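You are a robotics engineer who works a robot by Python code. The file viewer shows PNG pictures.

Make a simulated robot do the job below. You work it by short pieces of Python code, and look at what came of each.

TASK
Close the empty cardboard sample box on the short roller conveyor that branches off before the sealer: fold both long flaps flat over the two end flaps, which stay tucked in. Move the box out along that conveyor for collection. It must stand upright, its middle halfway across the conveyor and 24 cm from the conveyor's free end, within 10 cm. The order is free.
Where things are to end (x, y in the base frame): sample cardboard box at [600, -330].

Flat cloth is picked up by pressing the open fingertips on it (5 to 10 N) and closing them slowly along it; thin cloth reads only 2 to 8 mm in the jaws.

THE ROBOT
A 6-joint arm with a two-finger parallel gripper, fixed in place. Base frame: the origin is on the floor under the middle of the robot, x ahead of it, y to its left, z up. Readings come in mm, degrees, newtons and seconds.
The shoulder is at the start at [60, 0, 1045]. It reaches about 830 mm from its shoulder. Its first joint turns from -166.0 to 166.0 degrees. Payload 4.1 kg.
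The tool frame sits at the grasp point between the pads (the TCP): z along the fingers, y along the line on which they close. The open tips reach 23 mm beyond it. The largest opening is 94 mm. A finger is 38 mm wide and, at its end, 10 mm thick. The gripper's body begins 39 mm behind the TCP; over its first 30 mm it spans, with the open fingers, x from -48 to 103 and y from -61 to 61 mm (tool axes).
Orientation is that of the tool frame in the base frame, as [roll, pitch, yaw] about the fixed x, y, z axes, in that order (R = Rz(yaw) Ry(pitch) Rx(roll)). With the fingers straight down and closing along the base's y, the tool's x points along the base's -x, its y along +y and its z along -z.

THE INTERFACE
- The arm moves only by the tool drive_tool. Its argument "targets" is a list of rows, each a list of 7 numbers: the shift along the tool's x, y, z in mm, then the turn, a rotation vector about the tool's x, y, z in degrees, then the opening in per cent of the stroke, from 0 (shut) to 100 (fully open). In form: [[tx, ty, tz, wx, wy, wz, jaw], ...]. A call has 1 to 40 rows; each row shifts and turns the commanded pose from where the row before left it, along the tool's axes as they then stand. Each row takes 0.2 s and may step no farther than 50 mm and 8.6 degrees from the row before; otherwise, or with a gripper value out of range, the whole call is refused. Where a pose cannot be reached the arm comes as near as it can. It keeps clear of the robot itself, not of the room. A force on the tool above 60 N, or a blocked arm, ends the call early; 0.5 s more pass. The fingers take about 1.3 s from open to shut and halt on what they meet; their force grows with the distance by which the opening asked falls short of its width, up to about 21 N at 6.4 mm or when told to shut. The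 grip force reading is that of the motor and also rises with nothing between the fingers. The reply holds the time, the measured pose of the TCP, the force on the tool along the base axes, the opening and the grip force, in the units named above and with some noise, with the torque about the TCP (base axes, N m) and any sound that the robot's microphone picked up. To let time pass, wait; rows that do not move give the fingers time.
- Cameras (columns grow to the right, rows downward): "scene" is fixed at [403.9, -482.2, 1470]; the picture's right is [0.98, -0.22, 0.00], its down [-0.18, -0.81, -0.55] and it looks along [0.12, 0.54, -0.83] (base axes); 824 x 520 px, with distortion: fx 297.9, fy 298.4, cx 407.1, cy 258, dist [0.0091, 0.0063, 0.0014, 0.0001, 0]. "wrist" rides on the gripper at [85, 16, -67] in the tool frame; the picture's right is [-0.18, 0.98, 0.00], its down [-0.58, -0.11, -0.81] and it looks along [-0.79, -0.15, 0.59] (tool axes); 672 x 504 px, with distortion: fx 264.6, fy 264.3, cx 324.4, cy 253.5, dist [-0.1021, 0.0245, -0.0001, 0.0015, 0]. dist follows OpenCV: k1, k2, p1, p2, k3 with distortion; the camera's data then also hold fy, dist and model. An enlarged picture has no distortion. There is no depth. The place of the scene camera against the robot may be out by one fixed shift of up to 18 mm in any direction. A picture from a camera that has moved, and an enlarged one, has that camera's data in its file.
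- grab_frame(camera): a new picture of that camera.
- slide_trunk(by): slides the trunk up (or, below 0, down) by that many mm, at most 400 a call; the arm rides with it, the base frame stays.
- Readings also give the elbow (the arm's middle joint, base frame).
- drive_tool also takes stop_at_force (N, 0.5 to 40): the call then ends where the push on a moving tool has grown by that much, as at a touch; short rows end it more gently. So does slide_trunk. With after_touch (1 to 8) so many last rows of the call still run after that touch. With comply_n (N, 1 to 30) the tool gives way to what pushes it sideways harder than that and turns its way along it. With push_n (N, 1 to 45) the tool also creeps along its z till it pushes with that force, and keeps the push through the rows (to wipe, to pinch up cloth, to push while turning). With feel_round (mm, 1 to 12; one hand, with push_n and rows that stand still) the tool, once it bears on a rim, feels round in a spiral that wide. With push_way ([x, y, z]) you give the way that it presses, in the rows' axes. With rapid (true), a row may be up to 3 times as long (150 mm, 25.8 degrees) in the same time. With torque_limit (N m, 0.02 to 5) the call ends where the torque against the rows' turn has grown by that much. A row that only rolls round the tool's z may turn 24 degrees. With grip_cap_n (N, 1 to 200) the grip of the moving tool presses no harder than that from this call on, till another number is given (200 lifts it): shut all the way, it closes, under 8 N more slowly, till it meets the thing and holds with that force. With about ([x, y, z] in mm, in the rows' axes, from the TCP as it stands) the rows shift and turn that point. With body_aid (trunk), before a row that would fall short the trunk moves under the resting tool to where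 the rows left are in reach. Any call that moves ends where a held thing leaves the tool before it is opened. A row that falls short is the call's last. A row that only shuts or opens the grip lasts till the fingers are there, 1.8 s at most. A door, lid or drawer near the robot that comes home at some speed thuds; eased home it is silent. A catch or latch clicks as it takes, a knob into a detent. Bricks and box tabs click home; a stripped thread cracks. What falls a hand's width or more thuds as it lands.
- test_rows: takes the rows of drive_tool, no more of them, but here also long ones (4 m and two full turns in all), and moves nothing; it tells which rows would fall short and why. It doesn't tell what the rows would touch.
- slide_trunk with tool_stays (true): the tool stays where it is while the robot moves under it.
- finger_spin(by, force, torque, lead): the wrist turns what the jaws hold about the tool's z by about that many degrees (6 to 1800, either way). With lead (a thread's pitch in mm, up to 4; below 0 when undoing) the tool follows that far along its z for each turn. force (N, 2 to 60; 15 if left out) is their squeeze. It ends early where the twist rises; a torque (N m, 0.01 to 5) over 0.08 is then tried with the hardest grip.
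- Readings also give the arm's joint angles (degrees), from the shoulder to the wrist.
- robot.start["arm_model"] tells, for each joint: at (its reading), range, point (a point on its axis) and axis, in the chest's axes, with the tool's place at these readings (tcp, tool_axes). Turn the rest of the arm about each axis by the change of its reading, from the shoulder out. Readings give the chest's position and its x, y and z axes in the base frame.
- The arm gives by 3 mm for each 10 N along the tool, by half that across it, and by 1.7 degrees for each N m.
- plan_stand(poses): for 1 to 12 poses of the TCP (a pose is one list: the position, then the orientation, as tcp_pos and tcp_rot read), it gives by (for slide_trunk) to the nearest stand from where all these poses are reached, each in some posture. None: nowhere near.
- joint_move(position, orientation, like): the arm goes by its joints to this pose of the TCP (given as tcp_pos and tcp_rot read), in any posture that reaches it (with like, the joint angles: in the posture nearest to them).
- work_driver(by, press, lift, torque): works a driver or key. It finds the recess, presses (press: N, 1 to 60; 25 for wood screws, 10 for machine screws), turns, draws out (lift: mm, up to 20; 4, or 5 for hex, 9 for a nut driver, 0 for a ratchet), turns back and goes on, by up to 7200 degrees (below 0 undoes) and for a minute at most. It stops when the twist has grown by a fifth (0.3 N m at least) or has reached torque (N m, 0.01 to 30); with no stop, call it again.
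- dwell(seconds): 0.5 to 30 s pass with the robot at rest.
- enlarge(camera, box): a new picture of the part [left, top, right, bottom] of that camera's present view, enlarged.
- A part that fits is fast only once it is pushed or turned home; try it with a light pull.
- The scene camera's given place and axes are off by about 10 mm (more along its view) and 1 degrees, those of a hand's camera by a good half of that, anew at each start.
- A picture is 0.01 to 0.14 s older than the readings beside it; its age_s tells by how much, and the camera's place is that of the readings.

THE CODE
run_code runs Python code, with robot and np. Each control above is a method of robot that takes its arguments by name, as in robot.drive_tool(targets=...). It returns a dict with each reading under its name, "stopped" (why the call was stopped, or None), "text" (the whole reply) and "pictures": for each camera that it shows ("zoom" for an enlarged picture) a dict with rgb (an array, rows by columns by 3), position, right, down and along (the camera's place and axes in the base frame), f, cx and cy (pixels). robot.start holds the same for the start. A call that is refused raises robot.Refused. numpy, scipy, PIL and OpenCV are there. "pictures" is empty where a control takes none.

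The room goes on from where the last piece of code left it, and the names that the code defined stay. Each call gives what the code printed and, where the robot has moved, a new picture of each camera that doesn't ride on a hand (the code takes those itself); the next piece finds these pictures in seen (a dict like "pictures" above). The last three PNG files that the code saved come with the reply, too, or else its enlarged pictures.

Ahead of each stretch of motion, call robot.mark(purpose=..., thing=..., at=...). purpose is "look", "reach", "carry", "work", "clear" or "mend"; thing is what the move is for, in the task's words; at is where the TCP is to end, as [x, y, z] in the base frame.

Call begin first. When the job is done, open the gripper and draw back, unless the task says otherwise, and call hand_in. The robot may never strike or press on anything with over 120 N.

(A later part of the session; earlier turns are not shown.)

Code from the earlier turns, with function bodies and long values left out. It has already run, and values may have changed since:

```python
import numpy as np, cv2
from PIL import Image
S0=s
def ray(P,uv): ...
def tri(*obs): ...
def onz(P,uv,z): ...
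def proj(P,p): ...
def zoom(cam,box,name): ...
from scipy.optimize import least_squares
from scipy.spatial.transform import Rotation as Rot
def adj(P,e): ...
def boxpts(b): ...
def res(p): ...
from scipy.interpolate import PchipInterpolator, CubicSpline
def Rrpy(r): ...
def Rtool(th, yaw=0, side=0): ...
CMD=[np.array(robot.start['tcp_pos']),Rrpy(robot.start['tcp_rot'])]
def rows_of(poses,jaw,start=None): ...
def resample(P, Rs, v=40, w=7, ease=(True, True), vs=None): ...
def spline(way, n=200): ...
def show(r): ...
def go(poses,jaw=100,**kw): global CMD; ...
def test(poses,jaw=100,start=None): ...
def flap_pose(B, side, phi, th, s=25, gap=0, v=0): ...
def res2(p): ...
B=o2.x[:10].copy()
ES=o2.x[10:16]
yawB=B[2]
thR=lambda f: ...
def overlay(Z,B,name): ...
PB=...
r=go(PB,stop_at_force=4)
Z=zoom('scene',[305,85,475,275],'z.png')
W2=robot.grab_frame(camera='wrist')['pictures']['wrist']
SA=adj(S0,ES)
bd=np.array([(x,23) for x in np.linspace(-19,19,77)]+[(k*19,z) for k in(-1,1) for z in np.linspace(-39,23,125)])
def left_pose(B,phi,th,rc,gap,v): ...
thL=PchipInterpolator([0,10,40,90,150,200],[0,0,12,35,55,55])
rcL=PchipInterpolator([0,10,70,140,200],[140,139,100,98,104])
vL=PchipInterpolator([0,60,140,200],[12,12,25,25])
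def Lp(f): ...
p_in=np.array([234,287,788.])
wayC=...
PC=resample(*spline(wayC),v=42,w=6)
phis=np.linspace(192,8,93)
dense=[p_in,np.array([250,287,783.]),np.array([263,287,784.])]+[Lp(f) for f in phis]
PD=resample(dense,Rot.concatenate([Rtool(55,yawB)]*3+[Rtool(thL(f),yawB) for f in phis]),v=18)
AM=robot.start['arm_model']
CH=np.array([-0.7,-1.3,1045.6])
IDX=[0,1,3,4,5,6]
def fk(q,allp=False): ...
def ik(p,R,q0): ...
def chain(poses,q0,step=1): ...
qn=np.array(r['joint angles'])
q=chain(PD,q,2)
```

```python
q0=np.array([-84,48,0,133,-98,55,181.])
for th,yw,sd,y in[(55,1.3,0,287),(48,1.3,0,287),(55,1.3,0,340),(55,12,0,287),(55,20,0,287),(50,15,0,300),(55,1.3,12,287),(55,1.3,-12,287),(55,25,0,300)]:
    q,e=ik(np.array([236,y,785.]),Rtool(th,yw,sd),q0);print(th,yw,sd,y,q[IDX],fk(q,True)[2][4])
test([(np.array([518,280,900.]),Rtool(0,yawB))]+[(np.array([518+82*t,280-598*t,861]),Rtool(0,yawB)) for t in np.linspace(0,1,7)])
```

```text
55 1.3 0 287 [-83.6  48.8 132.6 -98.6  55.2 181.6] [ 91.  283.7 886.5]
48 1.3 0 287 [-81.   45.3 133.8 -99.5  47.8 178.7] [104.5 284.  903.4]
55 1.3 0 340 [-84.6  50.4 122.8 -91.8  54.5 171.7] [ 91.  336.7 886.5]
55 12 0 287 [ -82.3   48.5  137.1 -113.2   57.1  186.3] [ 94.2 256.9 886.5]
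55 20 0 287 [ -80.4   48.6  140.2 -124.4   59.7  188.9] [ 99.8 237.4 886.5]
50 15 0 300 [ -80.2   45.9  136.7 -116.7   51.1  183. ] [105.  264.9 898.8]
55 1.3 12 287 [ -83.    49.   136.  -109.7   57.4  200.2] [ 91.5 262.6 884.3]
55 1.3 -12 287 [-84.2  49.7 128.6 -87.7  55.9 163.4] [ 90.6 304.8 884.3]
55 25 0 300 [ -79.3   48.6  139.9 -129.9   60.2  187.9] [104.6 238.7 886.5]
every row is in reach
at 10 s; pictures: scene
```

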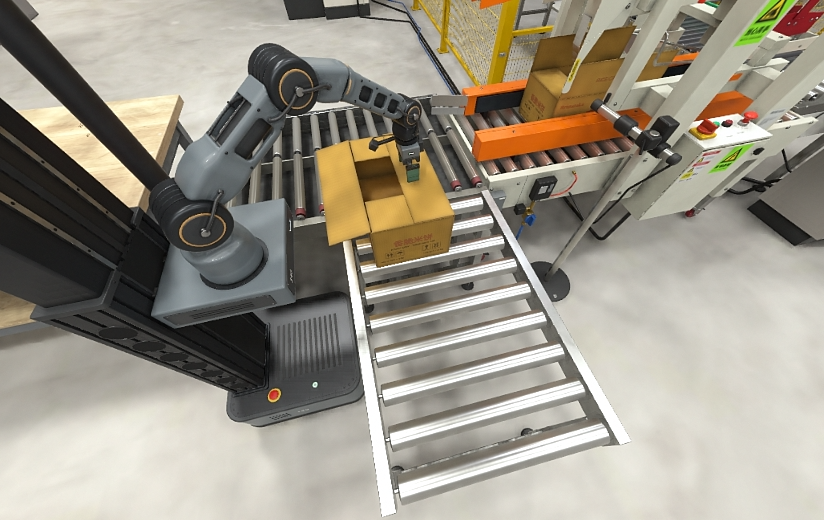

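```python
print([onz(SA,uv,750) for uv in[(183,96),(150,190)]])
vL=PchipInterpolator([0,30,140,200],[12,12,55,55]);sdL=PchipInterpolator([0,120,175,200],[0,0,-7,-7])
RL=lambda f:Rtool(thL(f),yawB,sdL(f))
p_in=np.array([233,317,786.])
wayC=[[*CMD[0],3,yawB,0],[545,272,900,6,yawB,0],[430,292,935,26,yawB,-1],[290,312,905,47,yawB,-5],[236,317,835,55,yawB,-7],[*p_in,55,yawB,-7]]
PC=resample(*spline(wayC),v=42,w=6)
def mkPD():
    phis=np.linspace(190,8,92)
    dense=[p_in,np.array([249,317,781.]),np.array([263,317,782.])]+[Lp(f) for f in phis]
    return resample(dense,Rot.concatenate([RL(195)]*3+[RL(f) for f in phis]),v=18)
PD=mkPD()
q=chain(PC,qn,3);q=chain(PD,q,3)
t=robot.test_rows(targets=rows_of((PC+PD)[:40],100))['text'];print(t)
if t.startswith('every'):
    robot.mark(purpose='reach',thing='near long flap of the sample box',at=p_in.tolist())
    r=go(PC)
    W3=robot.grab_frame(camera='wrist')['pictures']['wrist'];Image.fromarray(W3['rgb']).save('w1.png')
    Z=zoom('scene',[265,85,475,275],'z.png');overlay(Z,np.r_[B[:9],0],'z.png')
```

```text
[array([-330.2, 1152.8,  750. ]), array([-325.4,  493.5,  750. ])]
0 [559.4 269.5 872.1] [-28.9  50.8  74.8  -1.9  51.6  28.8] 0.0
3 [480.  283.6 928.2] [-37.8  30.7 101.4 -18.7  35.4  50.6] 0.0
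6 [370.9 301.1 928.9] [-55.6  20.6 123.4 -64.6  32.6 108.8] 0.0
9 [261.3 314.8 881.6] [-78.9  29.9 131.1 -82.3  51.6 147.9] 0.0
12 [233.1 317.  792.9] [-85.   48.6 125.5 -87.3  55.4 164.3] 0.0
13 [233. 317. 786.] [-85.   49.9 124.9 -87.8  55.3 165.1] 0.0
0 [237.3 317.  784.7] [-84.3  50.2 124.7 -88.5  55.3 165.2] 0.0
3 [265.2 317.1 802.6] [-79.5  46.9 125.5 -91.6  54.7 162.2] 0.0
6 [269.2 317.2 855.9] [-78.7  36.5 129.4 -88.7  54.3 156. ] 0.0
9 [296.5 317.2 901.9] [-72.9  26.5 131.5 -89.4  48.8 150.5] 0.0
12 [339.2 307.6 932.6] [-61.8  18.7 128.4 -75.8  35.8 125.9] 0.0
15 [389.8 292.6 941. ] [-49.9  18.9 120.6 -47.2  29.2  88.3] 0.0
18 [442.1 281.3 935.4] [-40.1  25.7 107.8 -17.1  35.4  51.8] 0.0
21 [490.5 279.2 913.5] [-34.   36.8  92.2  -4.   46.5  35.4] 0.0
24 [513.8 279.7 879.5] [-31.7  45.6  83.   -0.   51.4  30.5] 0.0
25 [514.5 279.7 876.6] [-31.7  46.   82.8  -0.   51.2  30.4] 0.0
every row is in reach
{'t': 12.9, 'stopped': None, 'tcp_pos': [234.5, 315.7, 788.0], 'tcp_rot': [-168.2, 54.1, -169.1], 'ft_force': [0.1, -0.1, -0.2], 'wrist_torque': [-0.02, 0.01, 0.01], 'grip_width': 94.0, 'joint angles': [-84.8, 49.2, 0.0, 125.8, -88.1, 55.0, 165.5]}
z.png 814.0 512.8 471.0 (517, 824, 3)
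at 13 s; pictures: scene, w1.png, z.png
```

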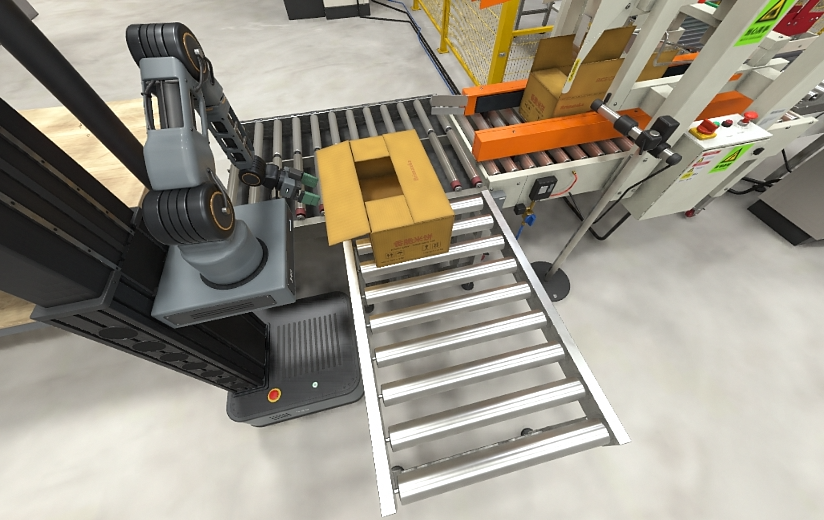

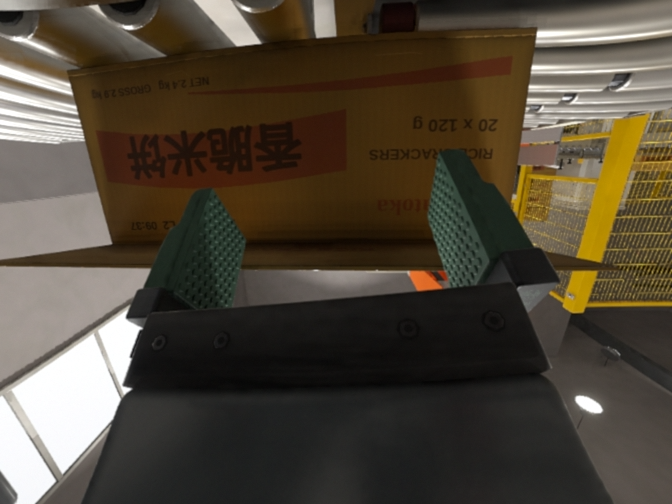

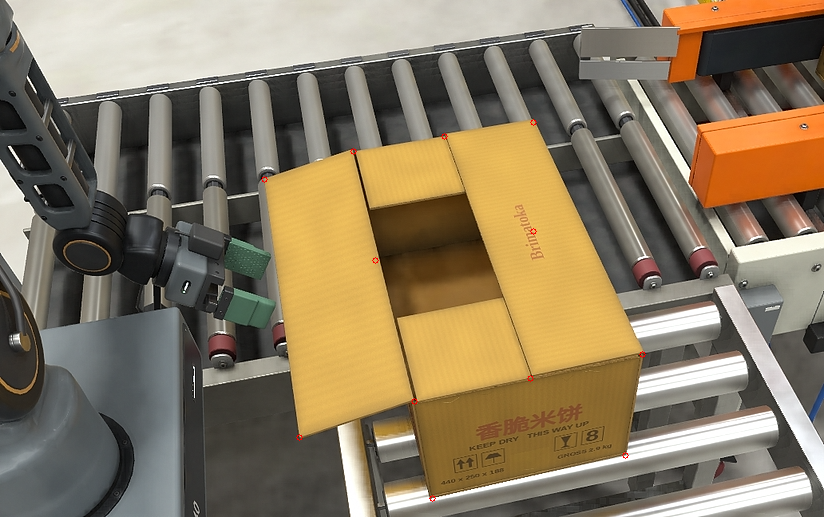

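```python
d=boxpts(B);print([proj(W3,d[k]) for k in('Ltn','Ltf','Lhn','Lhf','Lbn','Lbf')])
robot.mark(purpose='work',thing='near long flap of the sample box',at=[float(x) for x in Lp(0)])
r=go(PD)
Z=zoom('scene',[305,85,475,275],'z.png');overlay(Z,np.r_[B[:8],8,0],'z.png')
W4=robot.grab_frame(camera='wrist')['pictures']['wrist'];Image.fromarray(W4['rgb']).save('w1.png')
```

```text
[array([-16.5, 265.1]), array([624.4, 272.9]), array([117.8, 243.1]), array([505.6, 242.7]), array([74.9, 73.8]), array([539.4,  29.7])]
{'t': 18.3, 'stopped': None, 'tcp_pos': [515.5, 277.2, 877.4], 'tcp_rot': [179.9, -0.1, -178.8], 'ft_force': [-0.3, -0.7, 0.1], 'wrist_torque': [0.05, 0.0, -0.04], 'grip_width': 94.0, 'joint angles': [-31.3, 45.7, 0.0, 83.1, 0.3, 51.3, 29.9]}
z.png 813.6 458.4 471.0 (517, 824, 3)
at 18 s; pictures: scene, z.png, w1.png
```

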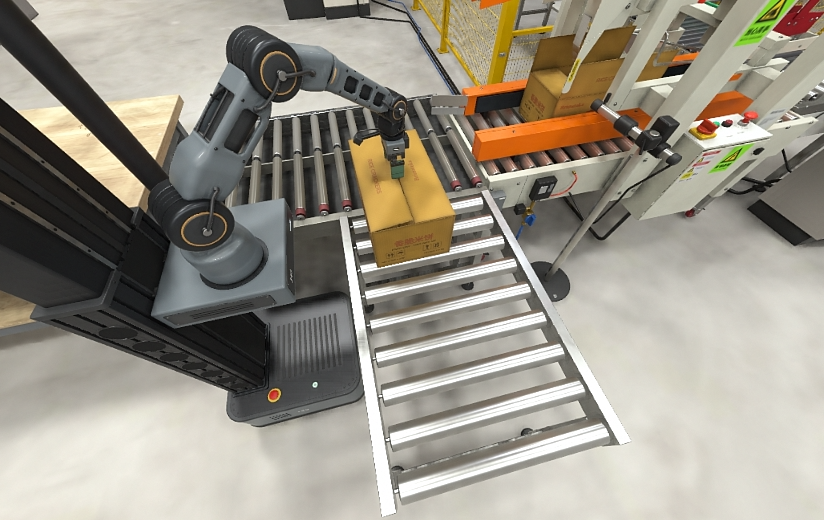

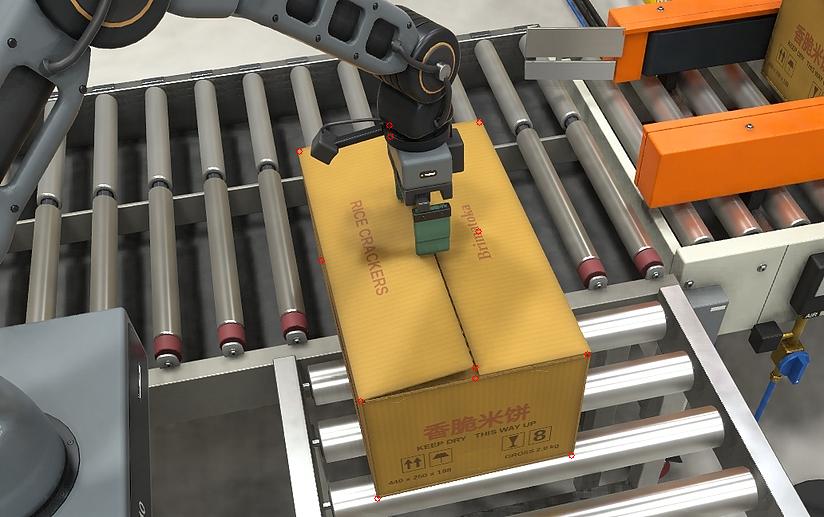

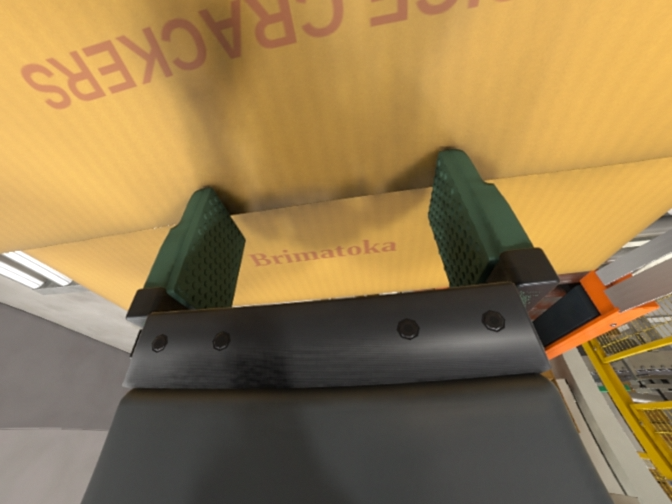

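```python
p=CMD[0].copy();R=CMD[1]
dz=np.cumsum([4,4,3,2,2,2,2,2,2])
r=go([(p+[min(2.5,k*.2),0,-k],R) for k in dz],stop_at_force=5)
Z=zoom('scene',[305,85,475,275],'z.png');overlay(Z,np.r_[B[:8],0,0],'z.png')
```

```text
{'t': 20.5, 'stopped': "stopped in row 8: the force on the tool changed by as much as was asked; the commanded pose now lies on the row's line, as far along as the tool got", 'tcp_pos': [518.0, 279.1, 860.3], 'tcp_rot': [180.0, 0.0, -178.8], 'ft_force': [0.5, 0.0, 0.0], 'wrist_torque': [-0.08, -0.01, 0.01], 'grip_width': 94.0, 'joint angles': [-31.3, 47.8, 0.0, 82.4, 0.2, 49.9, 30.0]}
t: 20.5
tcp_pos: [518.0, 279.1, 860.3]
tcp_rot: [180.0, 0.0, -178.8]
ft_force: [0.5, 0.0, 0.0]
wrist_torque: [-0.08, -0.01, 0.01]
grip_width: 94.0
grasp_force: 0.2
joint angles: [-31.3, 47.8, 0.0, 82.4, 0.2, 49.9, 30.0]
elbow: [278.7, 134.6, 1226.8]
joints allow a turn about the tool's z of: [140.0, -200.0]
trunk travel left (down, up): [-475.0, 115.0]
chest position: [-0.7, -1.3, 1045.6]
chest axes: [[1.0, 0.0, 0.0], [0.0, 1.0, -0.0001], [0.0, 0.0001, 1.0]]
stopped in row 8: the force on the tool changed by as much as was asked; the commanded pose now lies on the row's line, as far along as the tool got
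z.png 813.6 458.4 471.0 (517, 824, 3)
at 20 s; pictures: scene, z.png
```

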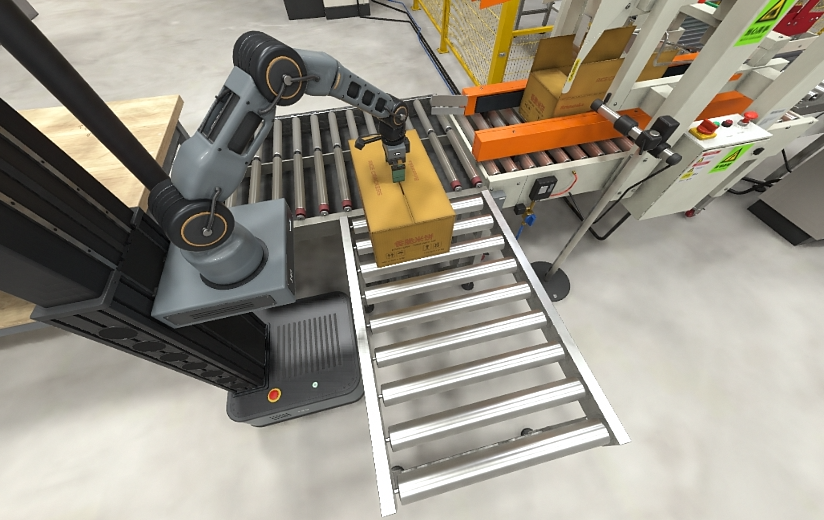

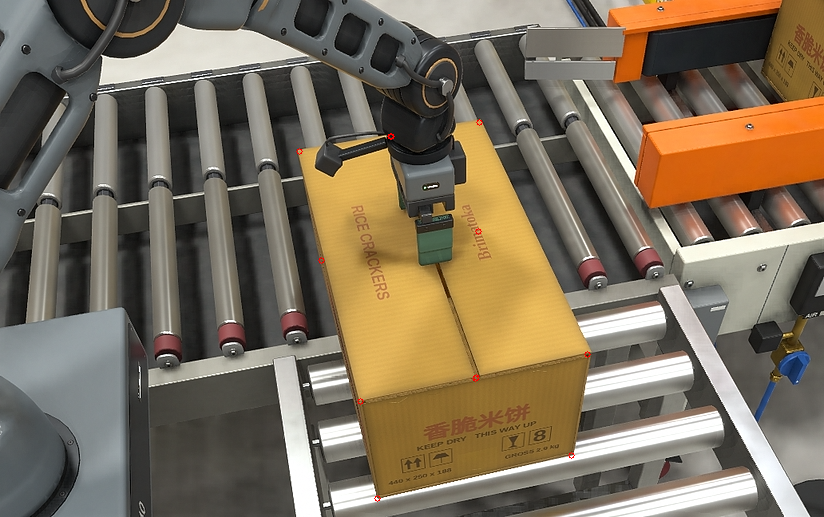

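```python
p0d=CMD[0].copy();R0=CMD[1];goal=p0d+[600-B[0],-330-B[1],0];print(goal)
robot.mark(purpose='carry',thing='sample cardboard box',at=goal.tolist())
pm=p0d+(goal-p0d)*0.25
PE=[(p0d,R0)]*2+resample([p0d,pm],Rot.concatenate([R0,Rtool(0,0.9)]),v=16)
r=go(PE,push_n=7)
Z=zoom('scene',[320,110,510,320],'z.png')
Bx=B.copy();Bx[:2]+=(np.array(r['tcp_pos'])-p0d)[:2];Bx[2]=0.9;Bx[8:]=0;overlay(Z,Bx,'z.png')
```

```text
[ 599.4 -318.7  860.3]
{'t': 23.6, 'stopped': None, 'tcp_pos': [538.8, 129.7, 860.6], 'tcp_rot': [-180.0, -0.2, -178.9], 'ft_force': [-2.1, -0.1, 8.3], 'wrist_torque': [-0.12, 0.0, -0.04], 'grip_width': 93.9, 'joint angles': [-15.1, 41.7, 0.0, 94.1, 0.1, 44.3, 14.0]}
t: 23.6
tcp_pos: [538.8, 129.7, 860.6]
tcp_rot: [-180.0, -0.2, -178.9]
ft_force: [-2.1, -0.1, 8.3]
wrist_torque: [-0.12, 0.0, -0.04]
grip_width: 93.9
grasp_force: 0.1
joint angles: [-15.1, 41.7, 0.0, 94.1, 0.1, 44.3, 14.0]
elbow: [286.3, 61.1, 1253.2]
joints allow a turn about the tool's z of: [160.0, -180.0]
trunk travel left (down, up): [-475.0, 115.0]
chest position: [-1.8, 0.9, 1045.4]
chest axes: [[1.0, -0.0001, 0.0006], [0.0001, 1.0, 0.0], [-0.0006, 0.0, 1.0]]
z.png 735.7 392.6 364.6 (517, 824, 3)
at 24 s; pictures: scene, z.png
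```

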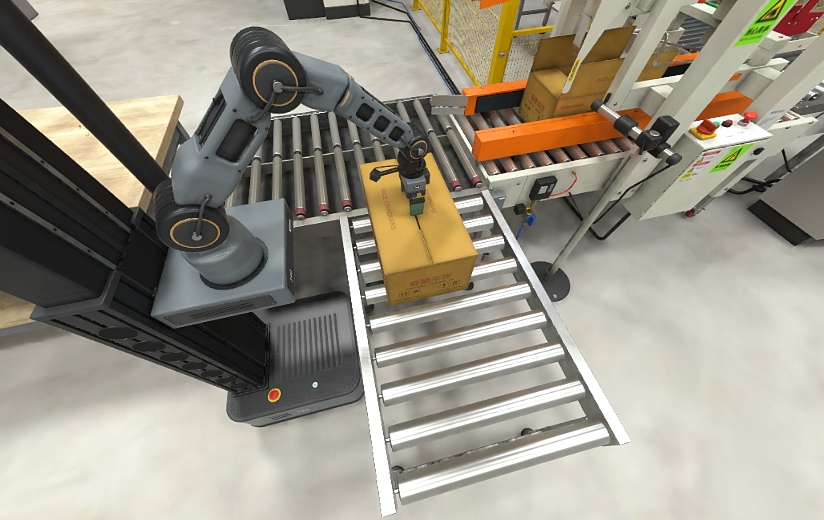

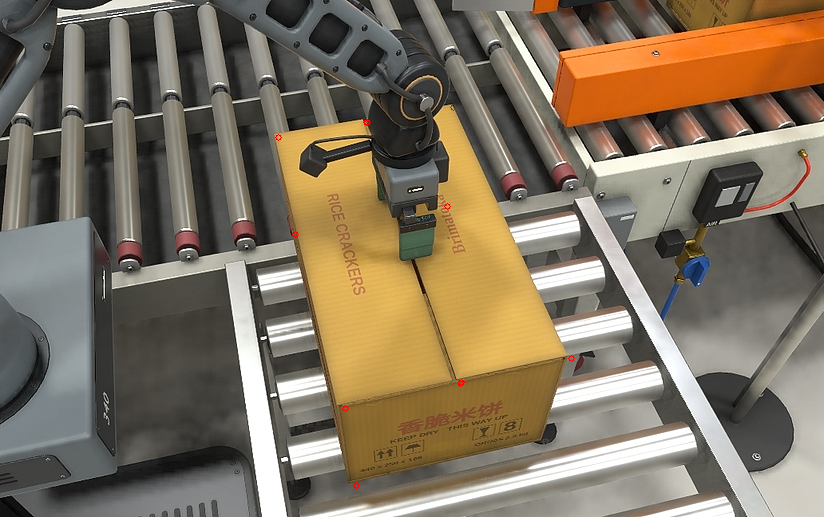

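```python
def fitbox(Z,ob,x0):
    P=adj(Z,ES)
    def f(x):
        d=boxpts(np.r_[x,B[3:8],0,0]);return np.concatenate([proj(P,d[k])-uv for k,uv in ob.items()])
    s=least_squares(f,x0);print(s.x,s.fun);return s.x
bx=fitbox(Z,dict(Lhn=(336,405),Rhn=(563,358),Lhf=(277,132),Rhf=(454,105),Lbn=(349,481)),Bx[:3])
goal=CMD[0]+[600-bx[0]+4,-330-bx[1],0];print(goal)
PF=resample([CMD[0],goal],Rot.concatenate([CMD[1],Rtool(0,0.9)]),v=20)
t=robot.test_rows(targets=rows_of(PF,100))['text'];print(len(PF),t)
if t.startswith('every'):
    robot.mark(purpose='carry',thing='sample cardboard box',at=goal.tolist())
    r=go(PF,push_n=7)
    Z=zoom('scene',[370,220,660,520],'z.png')
    Bx=B.copy();Bx[:3]=[600,-330,0];Bx[8:]=0;overlay(Z,Bx,'z.png')
```

```text
[536.1 123.4  -0.3] [ 0.2 -1.6  0.4 -0.2  1.2  1.7 -1.   1.1 -0.9  0.3]
[ 606.7 -323.7  860.6]
26 every row is in reach
{'t': 29.4, 'stopped': None, 'tcp_pos': [604.0, -324.9, 861.4], 'tcp_rot': [-179.9, 0.0, -179.5], 'ft_force': [-3.8, 0.5, 6.5], 'wrist_torque': [0.05, 0.07, -0.01], 'grip_width': 93.9, 'joint angles': [30.8, 69.7, 0.0, 40.3, 0.0, 70.0, -31.4]}
t: 29.4
tcp_pos: [604.0, -324.9, 861.4]
tcp_rot: [-179.9, 0.0, -179.5]
ft_force: [-3.8, 0.5, 6.5]
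wrist_torque: [0.05, 0.07, -0.01]
grip_width: 93.9
grasp_force: 0.0
joint angles: [30.8, 69.7, 0.0, 40.3, 0.0, 70.0, -31.4]
elbow: [320.6, -154.0, 1119.9]
joints allow a turn about the tool's z of: [200.0, -140.0]
trunk travel left (down, up): [-475.0, 115.0]
chest position: [-1.8, 1.1, 1045.3]
chest axes: [[1.0, 0.0, 0.0006], [0.0, 1.0, -0.0003], [-0.0006, 0.0003, 1.0]]
z.png 521.0 225.4 66.3 (517, 824, 3)
at 29 s; pictures: scene, z.png
```

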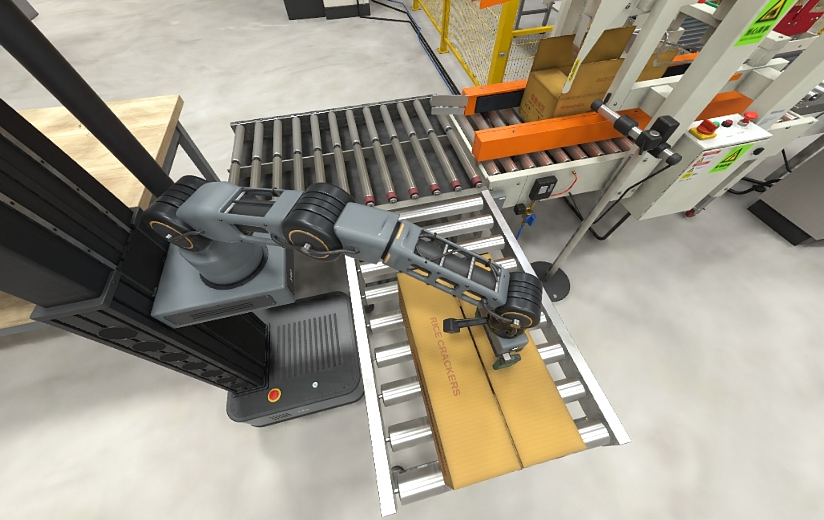

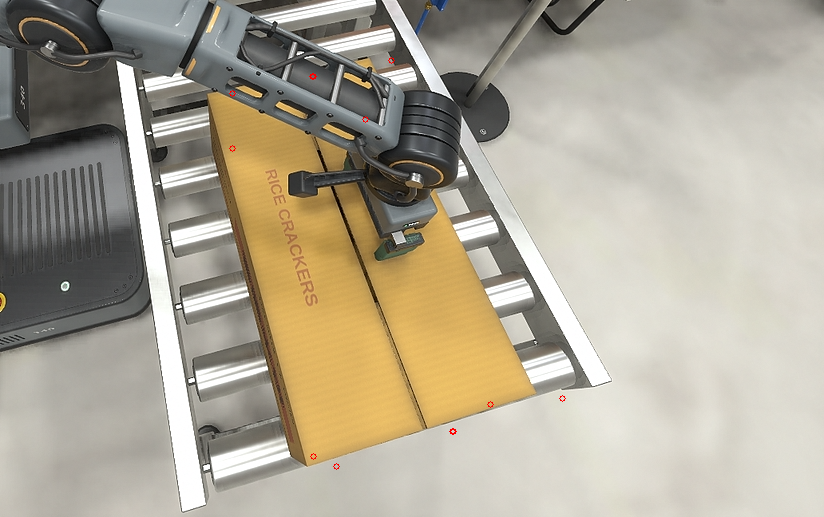

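```python
bx=fitbox(Z,dict(Lhn=(307,466),Rhn=(535,394),Lhf=(208,94),Rhf=(370,57),Lbn=(289,455)),Bx[:3])
P=adj(Z,ES)
for n,uv in dict(Lo=(182,512),Li=(205,505),Ro=(611,381),Ri=(592,386),Lo2=(118,62),Li2=(134,62)).items():print(n,onz(P,uv,650),onz(P,uv,665))
W5=robot.grab_frame(camera='wrist')['pictures']['wrist'];Image.fromarray(W5['rgb']).save('w1.png')
```

```text
[ 570.7 -321.8    0.6] [ 0.6 -1.1 -2.2  0.9  1.3 -0.4 -1.5  2.2  2.1  0.3]
Lo [ 305.  -565.7  650. ] [ 306.6 -564.3  665. ]
Li [ 333.6 -565.5  650. ] [ 334.6 -564.2  665. ]
Ro [ 892.4 -563.1  650. ] [ 883.3 -561.8  665. ]
Ri [ 864.3 -562.4  650. ] [ 855.7 -561.1  665. ]
Lo2 [304.6 119.5 650. ] [306.2 108.3 665. ]
Li2 [334.9 112.1 650. ] [335.9 101.1 665. ]
at 30 s; pictures: w1.png
```

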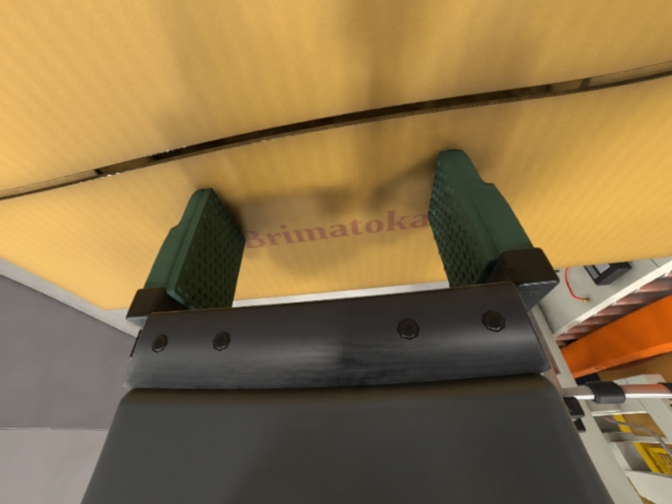

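```python
c=CMD[0];end=[520,-250,1010]
PG=resample(*spline([[*c,0,.5,0],[c[0],c[1],c[2]+22,0,.5,0],[585,-308,935,0,.5,0],[*end,0,.5,0]]),v=35)
robot.mark(purpose='clear',thing='sample cardboard box',at=end)
r=go(PG)
Z=zoom('scene',[370,220,660,520],'z.png');overlay(Z,np.r_[bx,B[3:8],0,0],'z.png')
W6=robot.grab_frame(camera='wrist')['pictures']['wrist'];Image.fromarray(W6['rgb']).save('w1.png')
Zb=zoom('scene',[430,410,610,510],'z2.png')
```

```text
{'t': 31.8, 'stopped': None, 'tcp_pos': [521.3, -250.0, 1007.0], 'tcp_rot': [180.0, 0.0, -179.5], 'ft_force': [0.5, -0.5, -0.5], 'wrist_torque': [-0.01, 0.01, -0.02], 'grip_width': 94.0, 'joint angles': [28.5, 33.2, 0.0, 80.4, 0.1, 66.4, -29.2]}
z.png 521.0 225.4 66.3 (517, 824, 3)
z2.png 1379.1 -104.9 -662.7 (517, 824, 3)
at 32 s; pictures: scene, z.png, w1.png, z2.png
```

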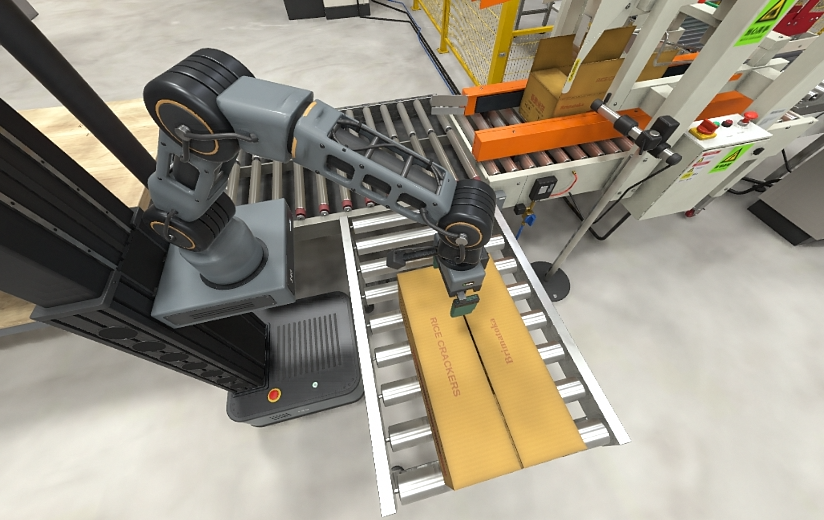

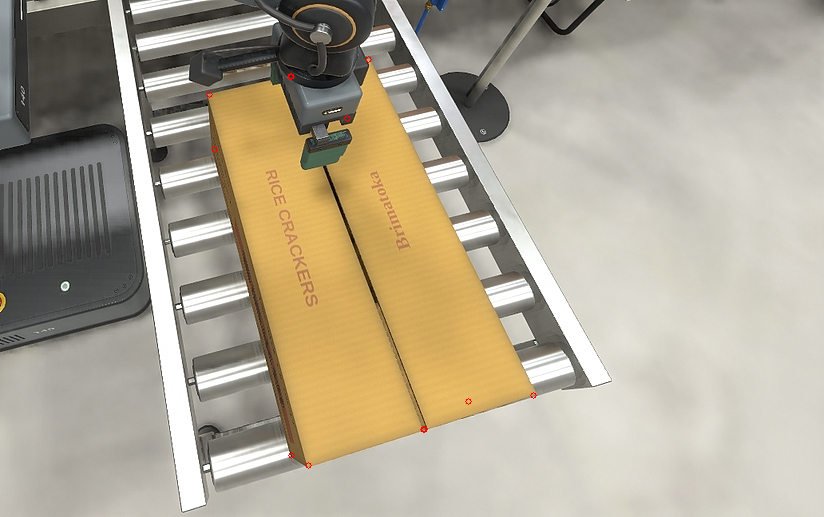

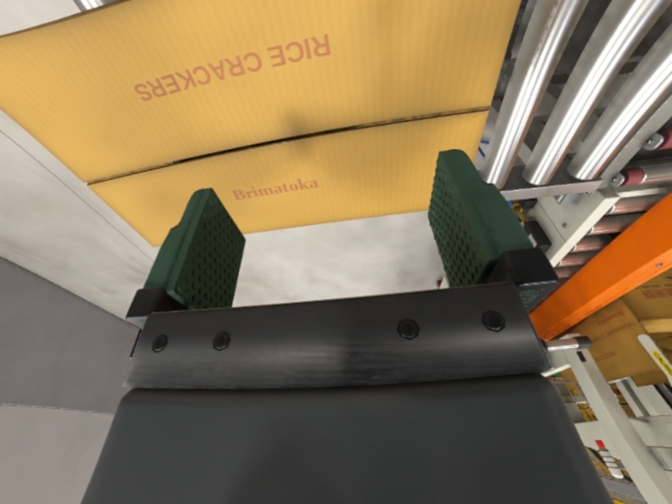

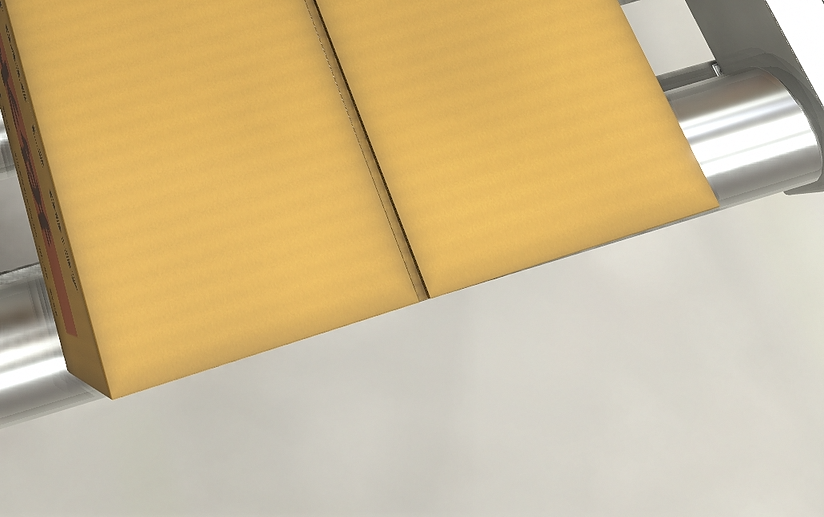

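Request:
hand_in()

```text
Handed in.
```

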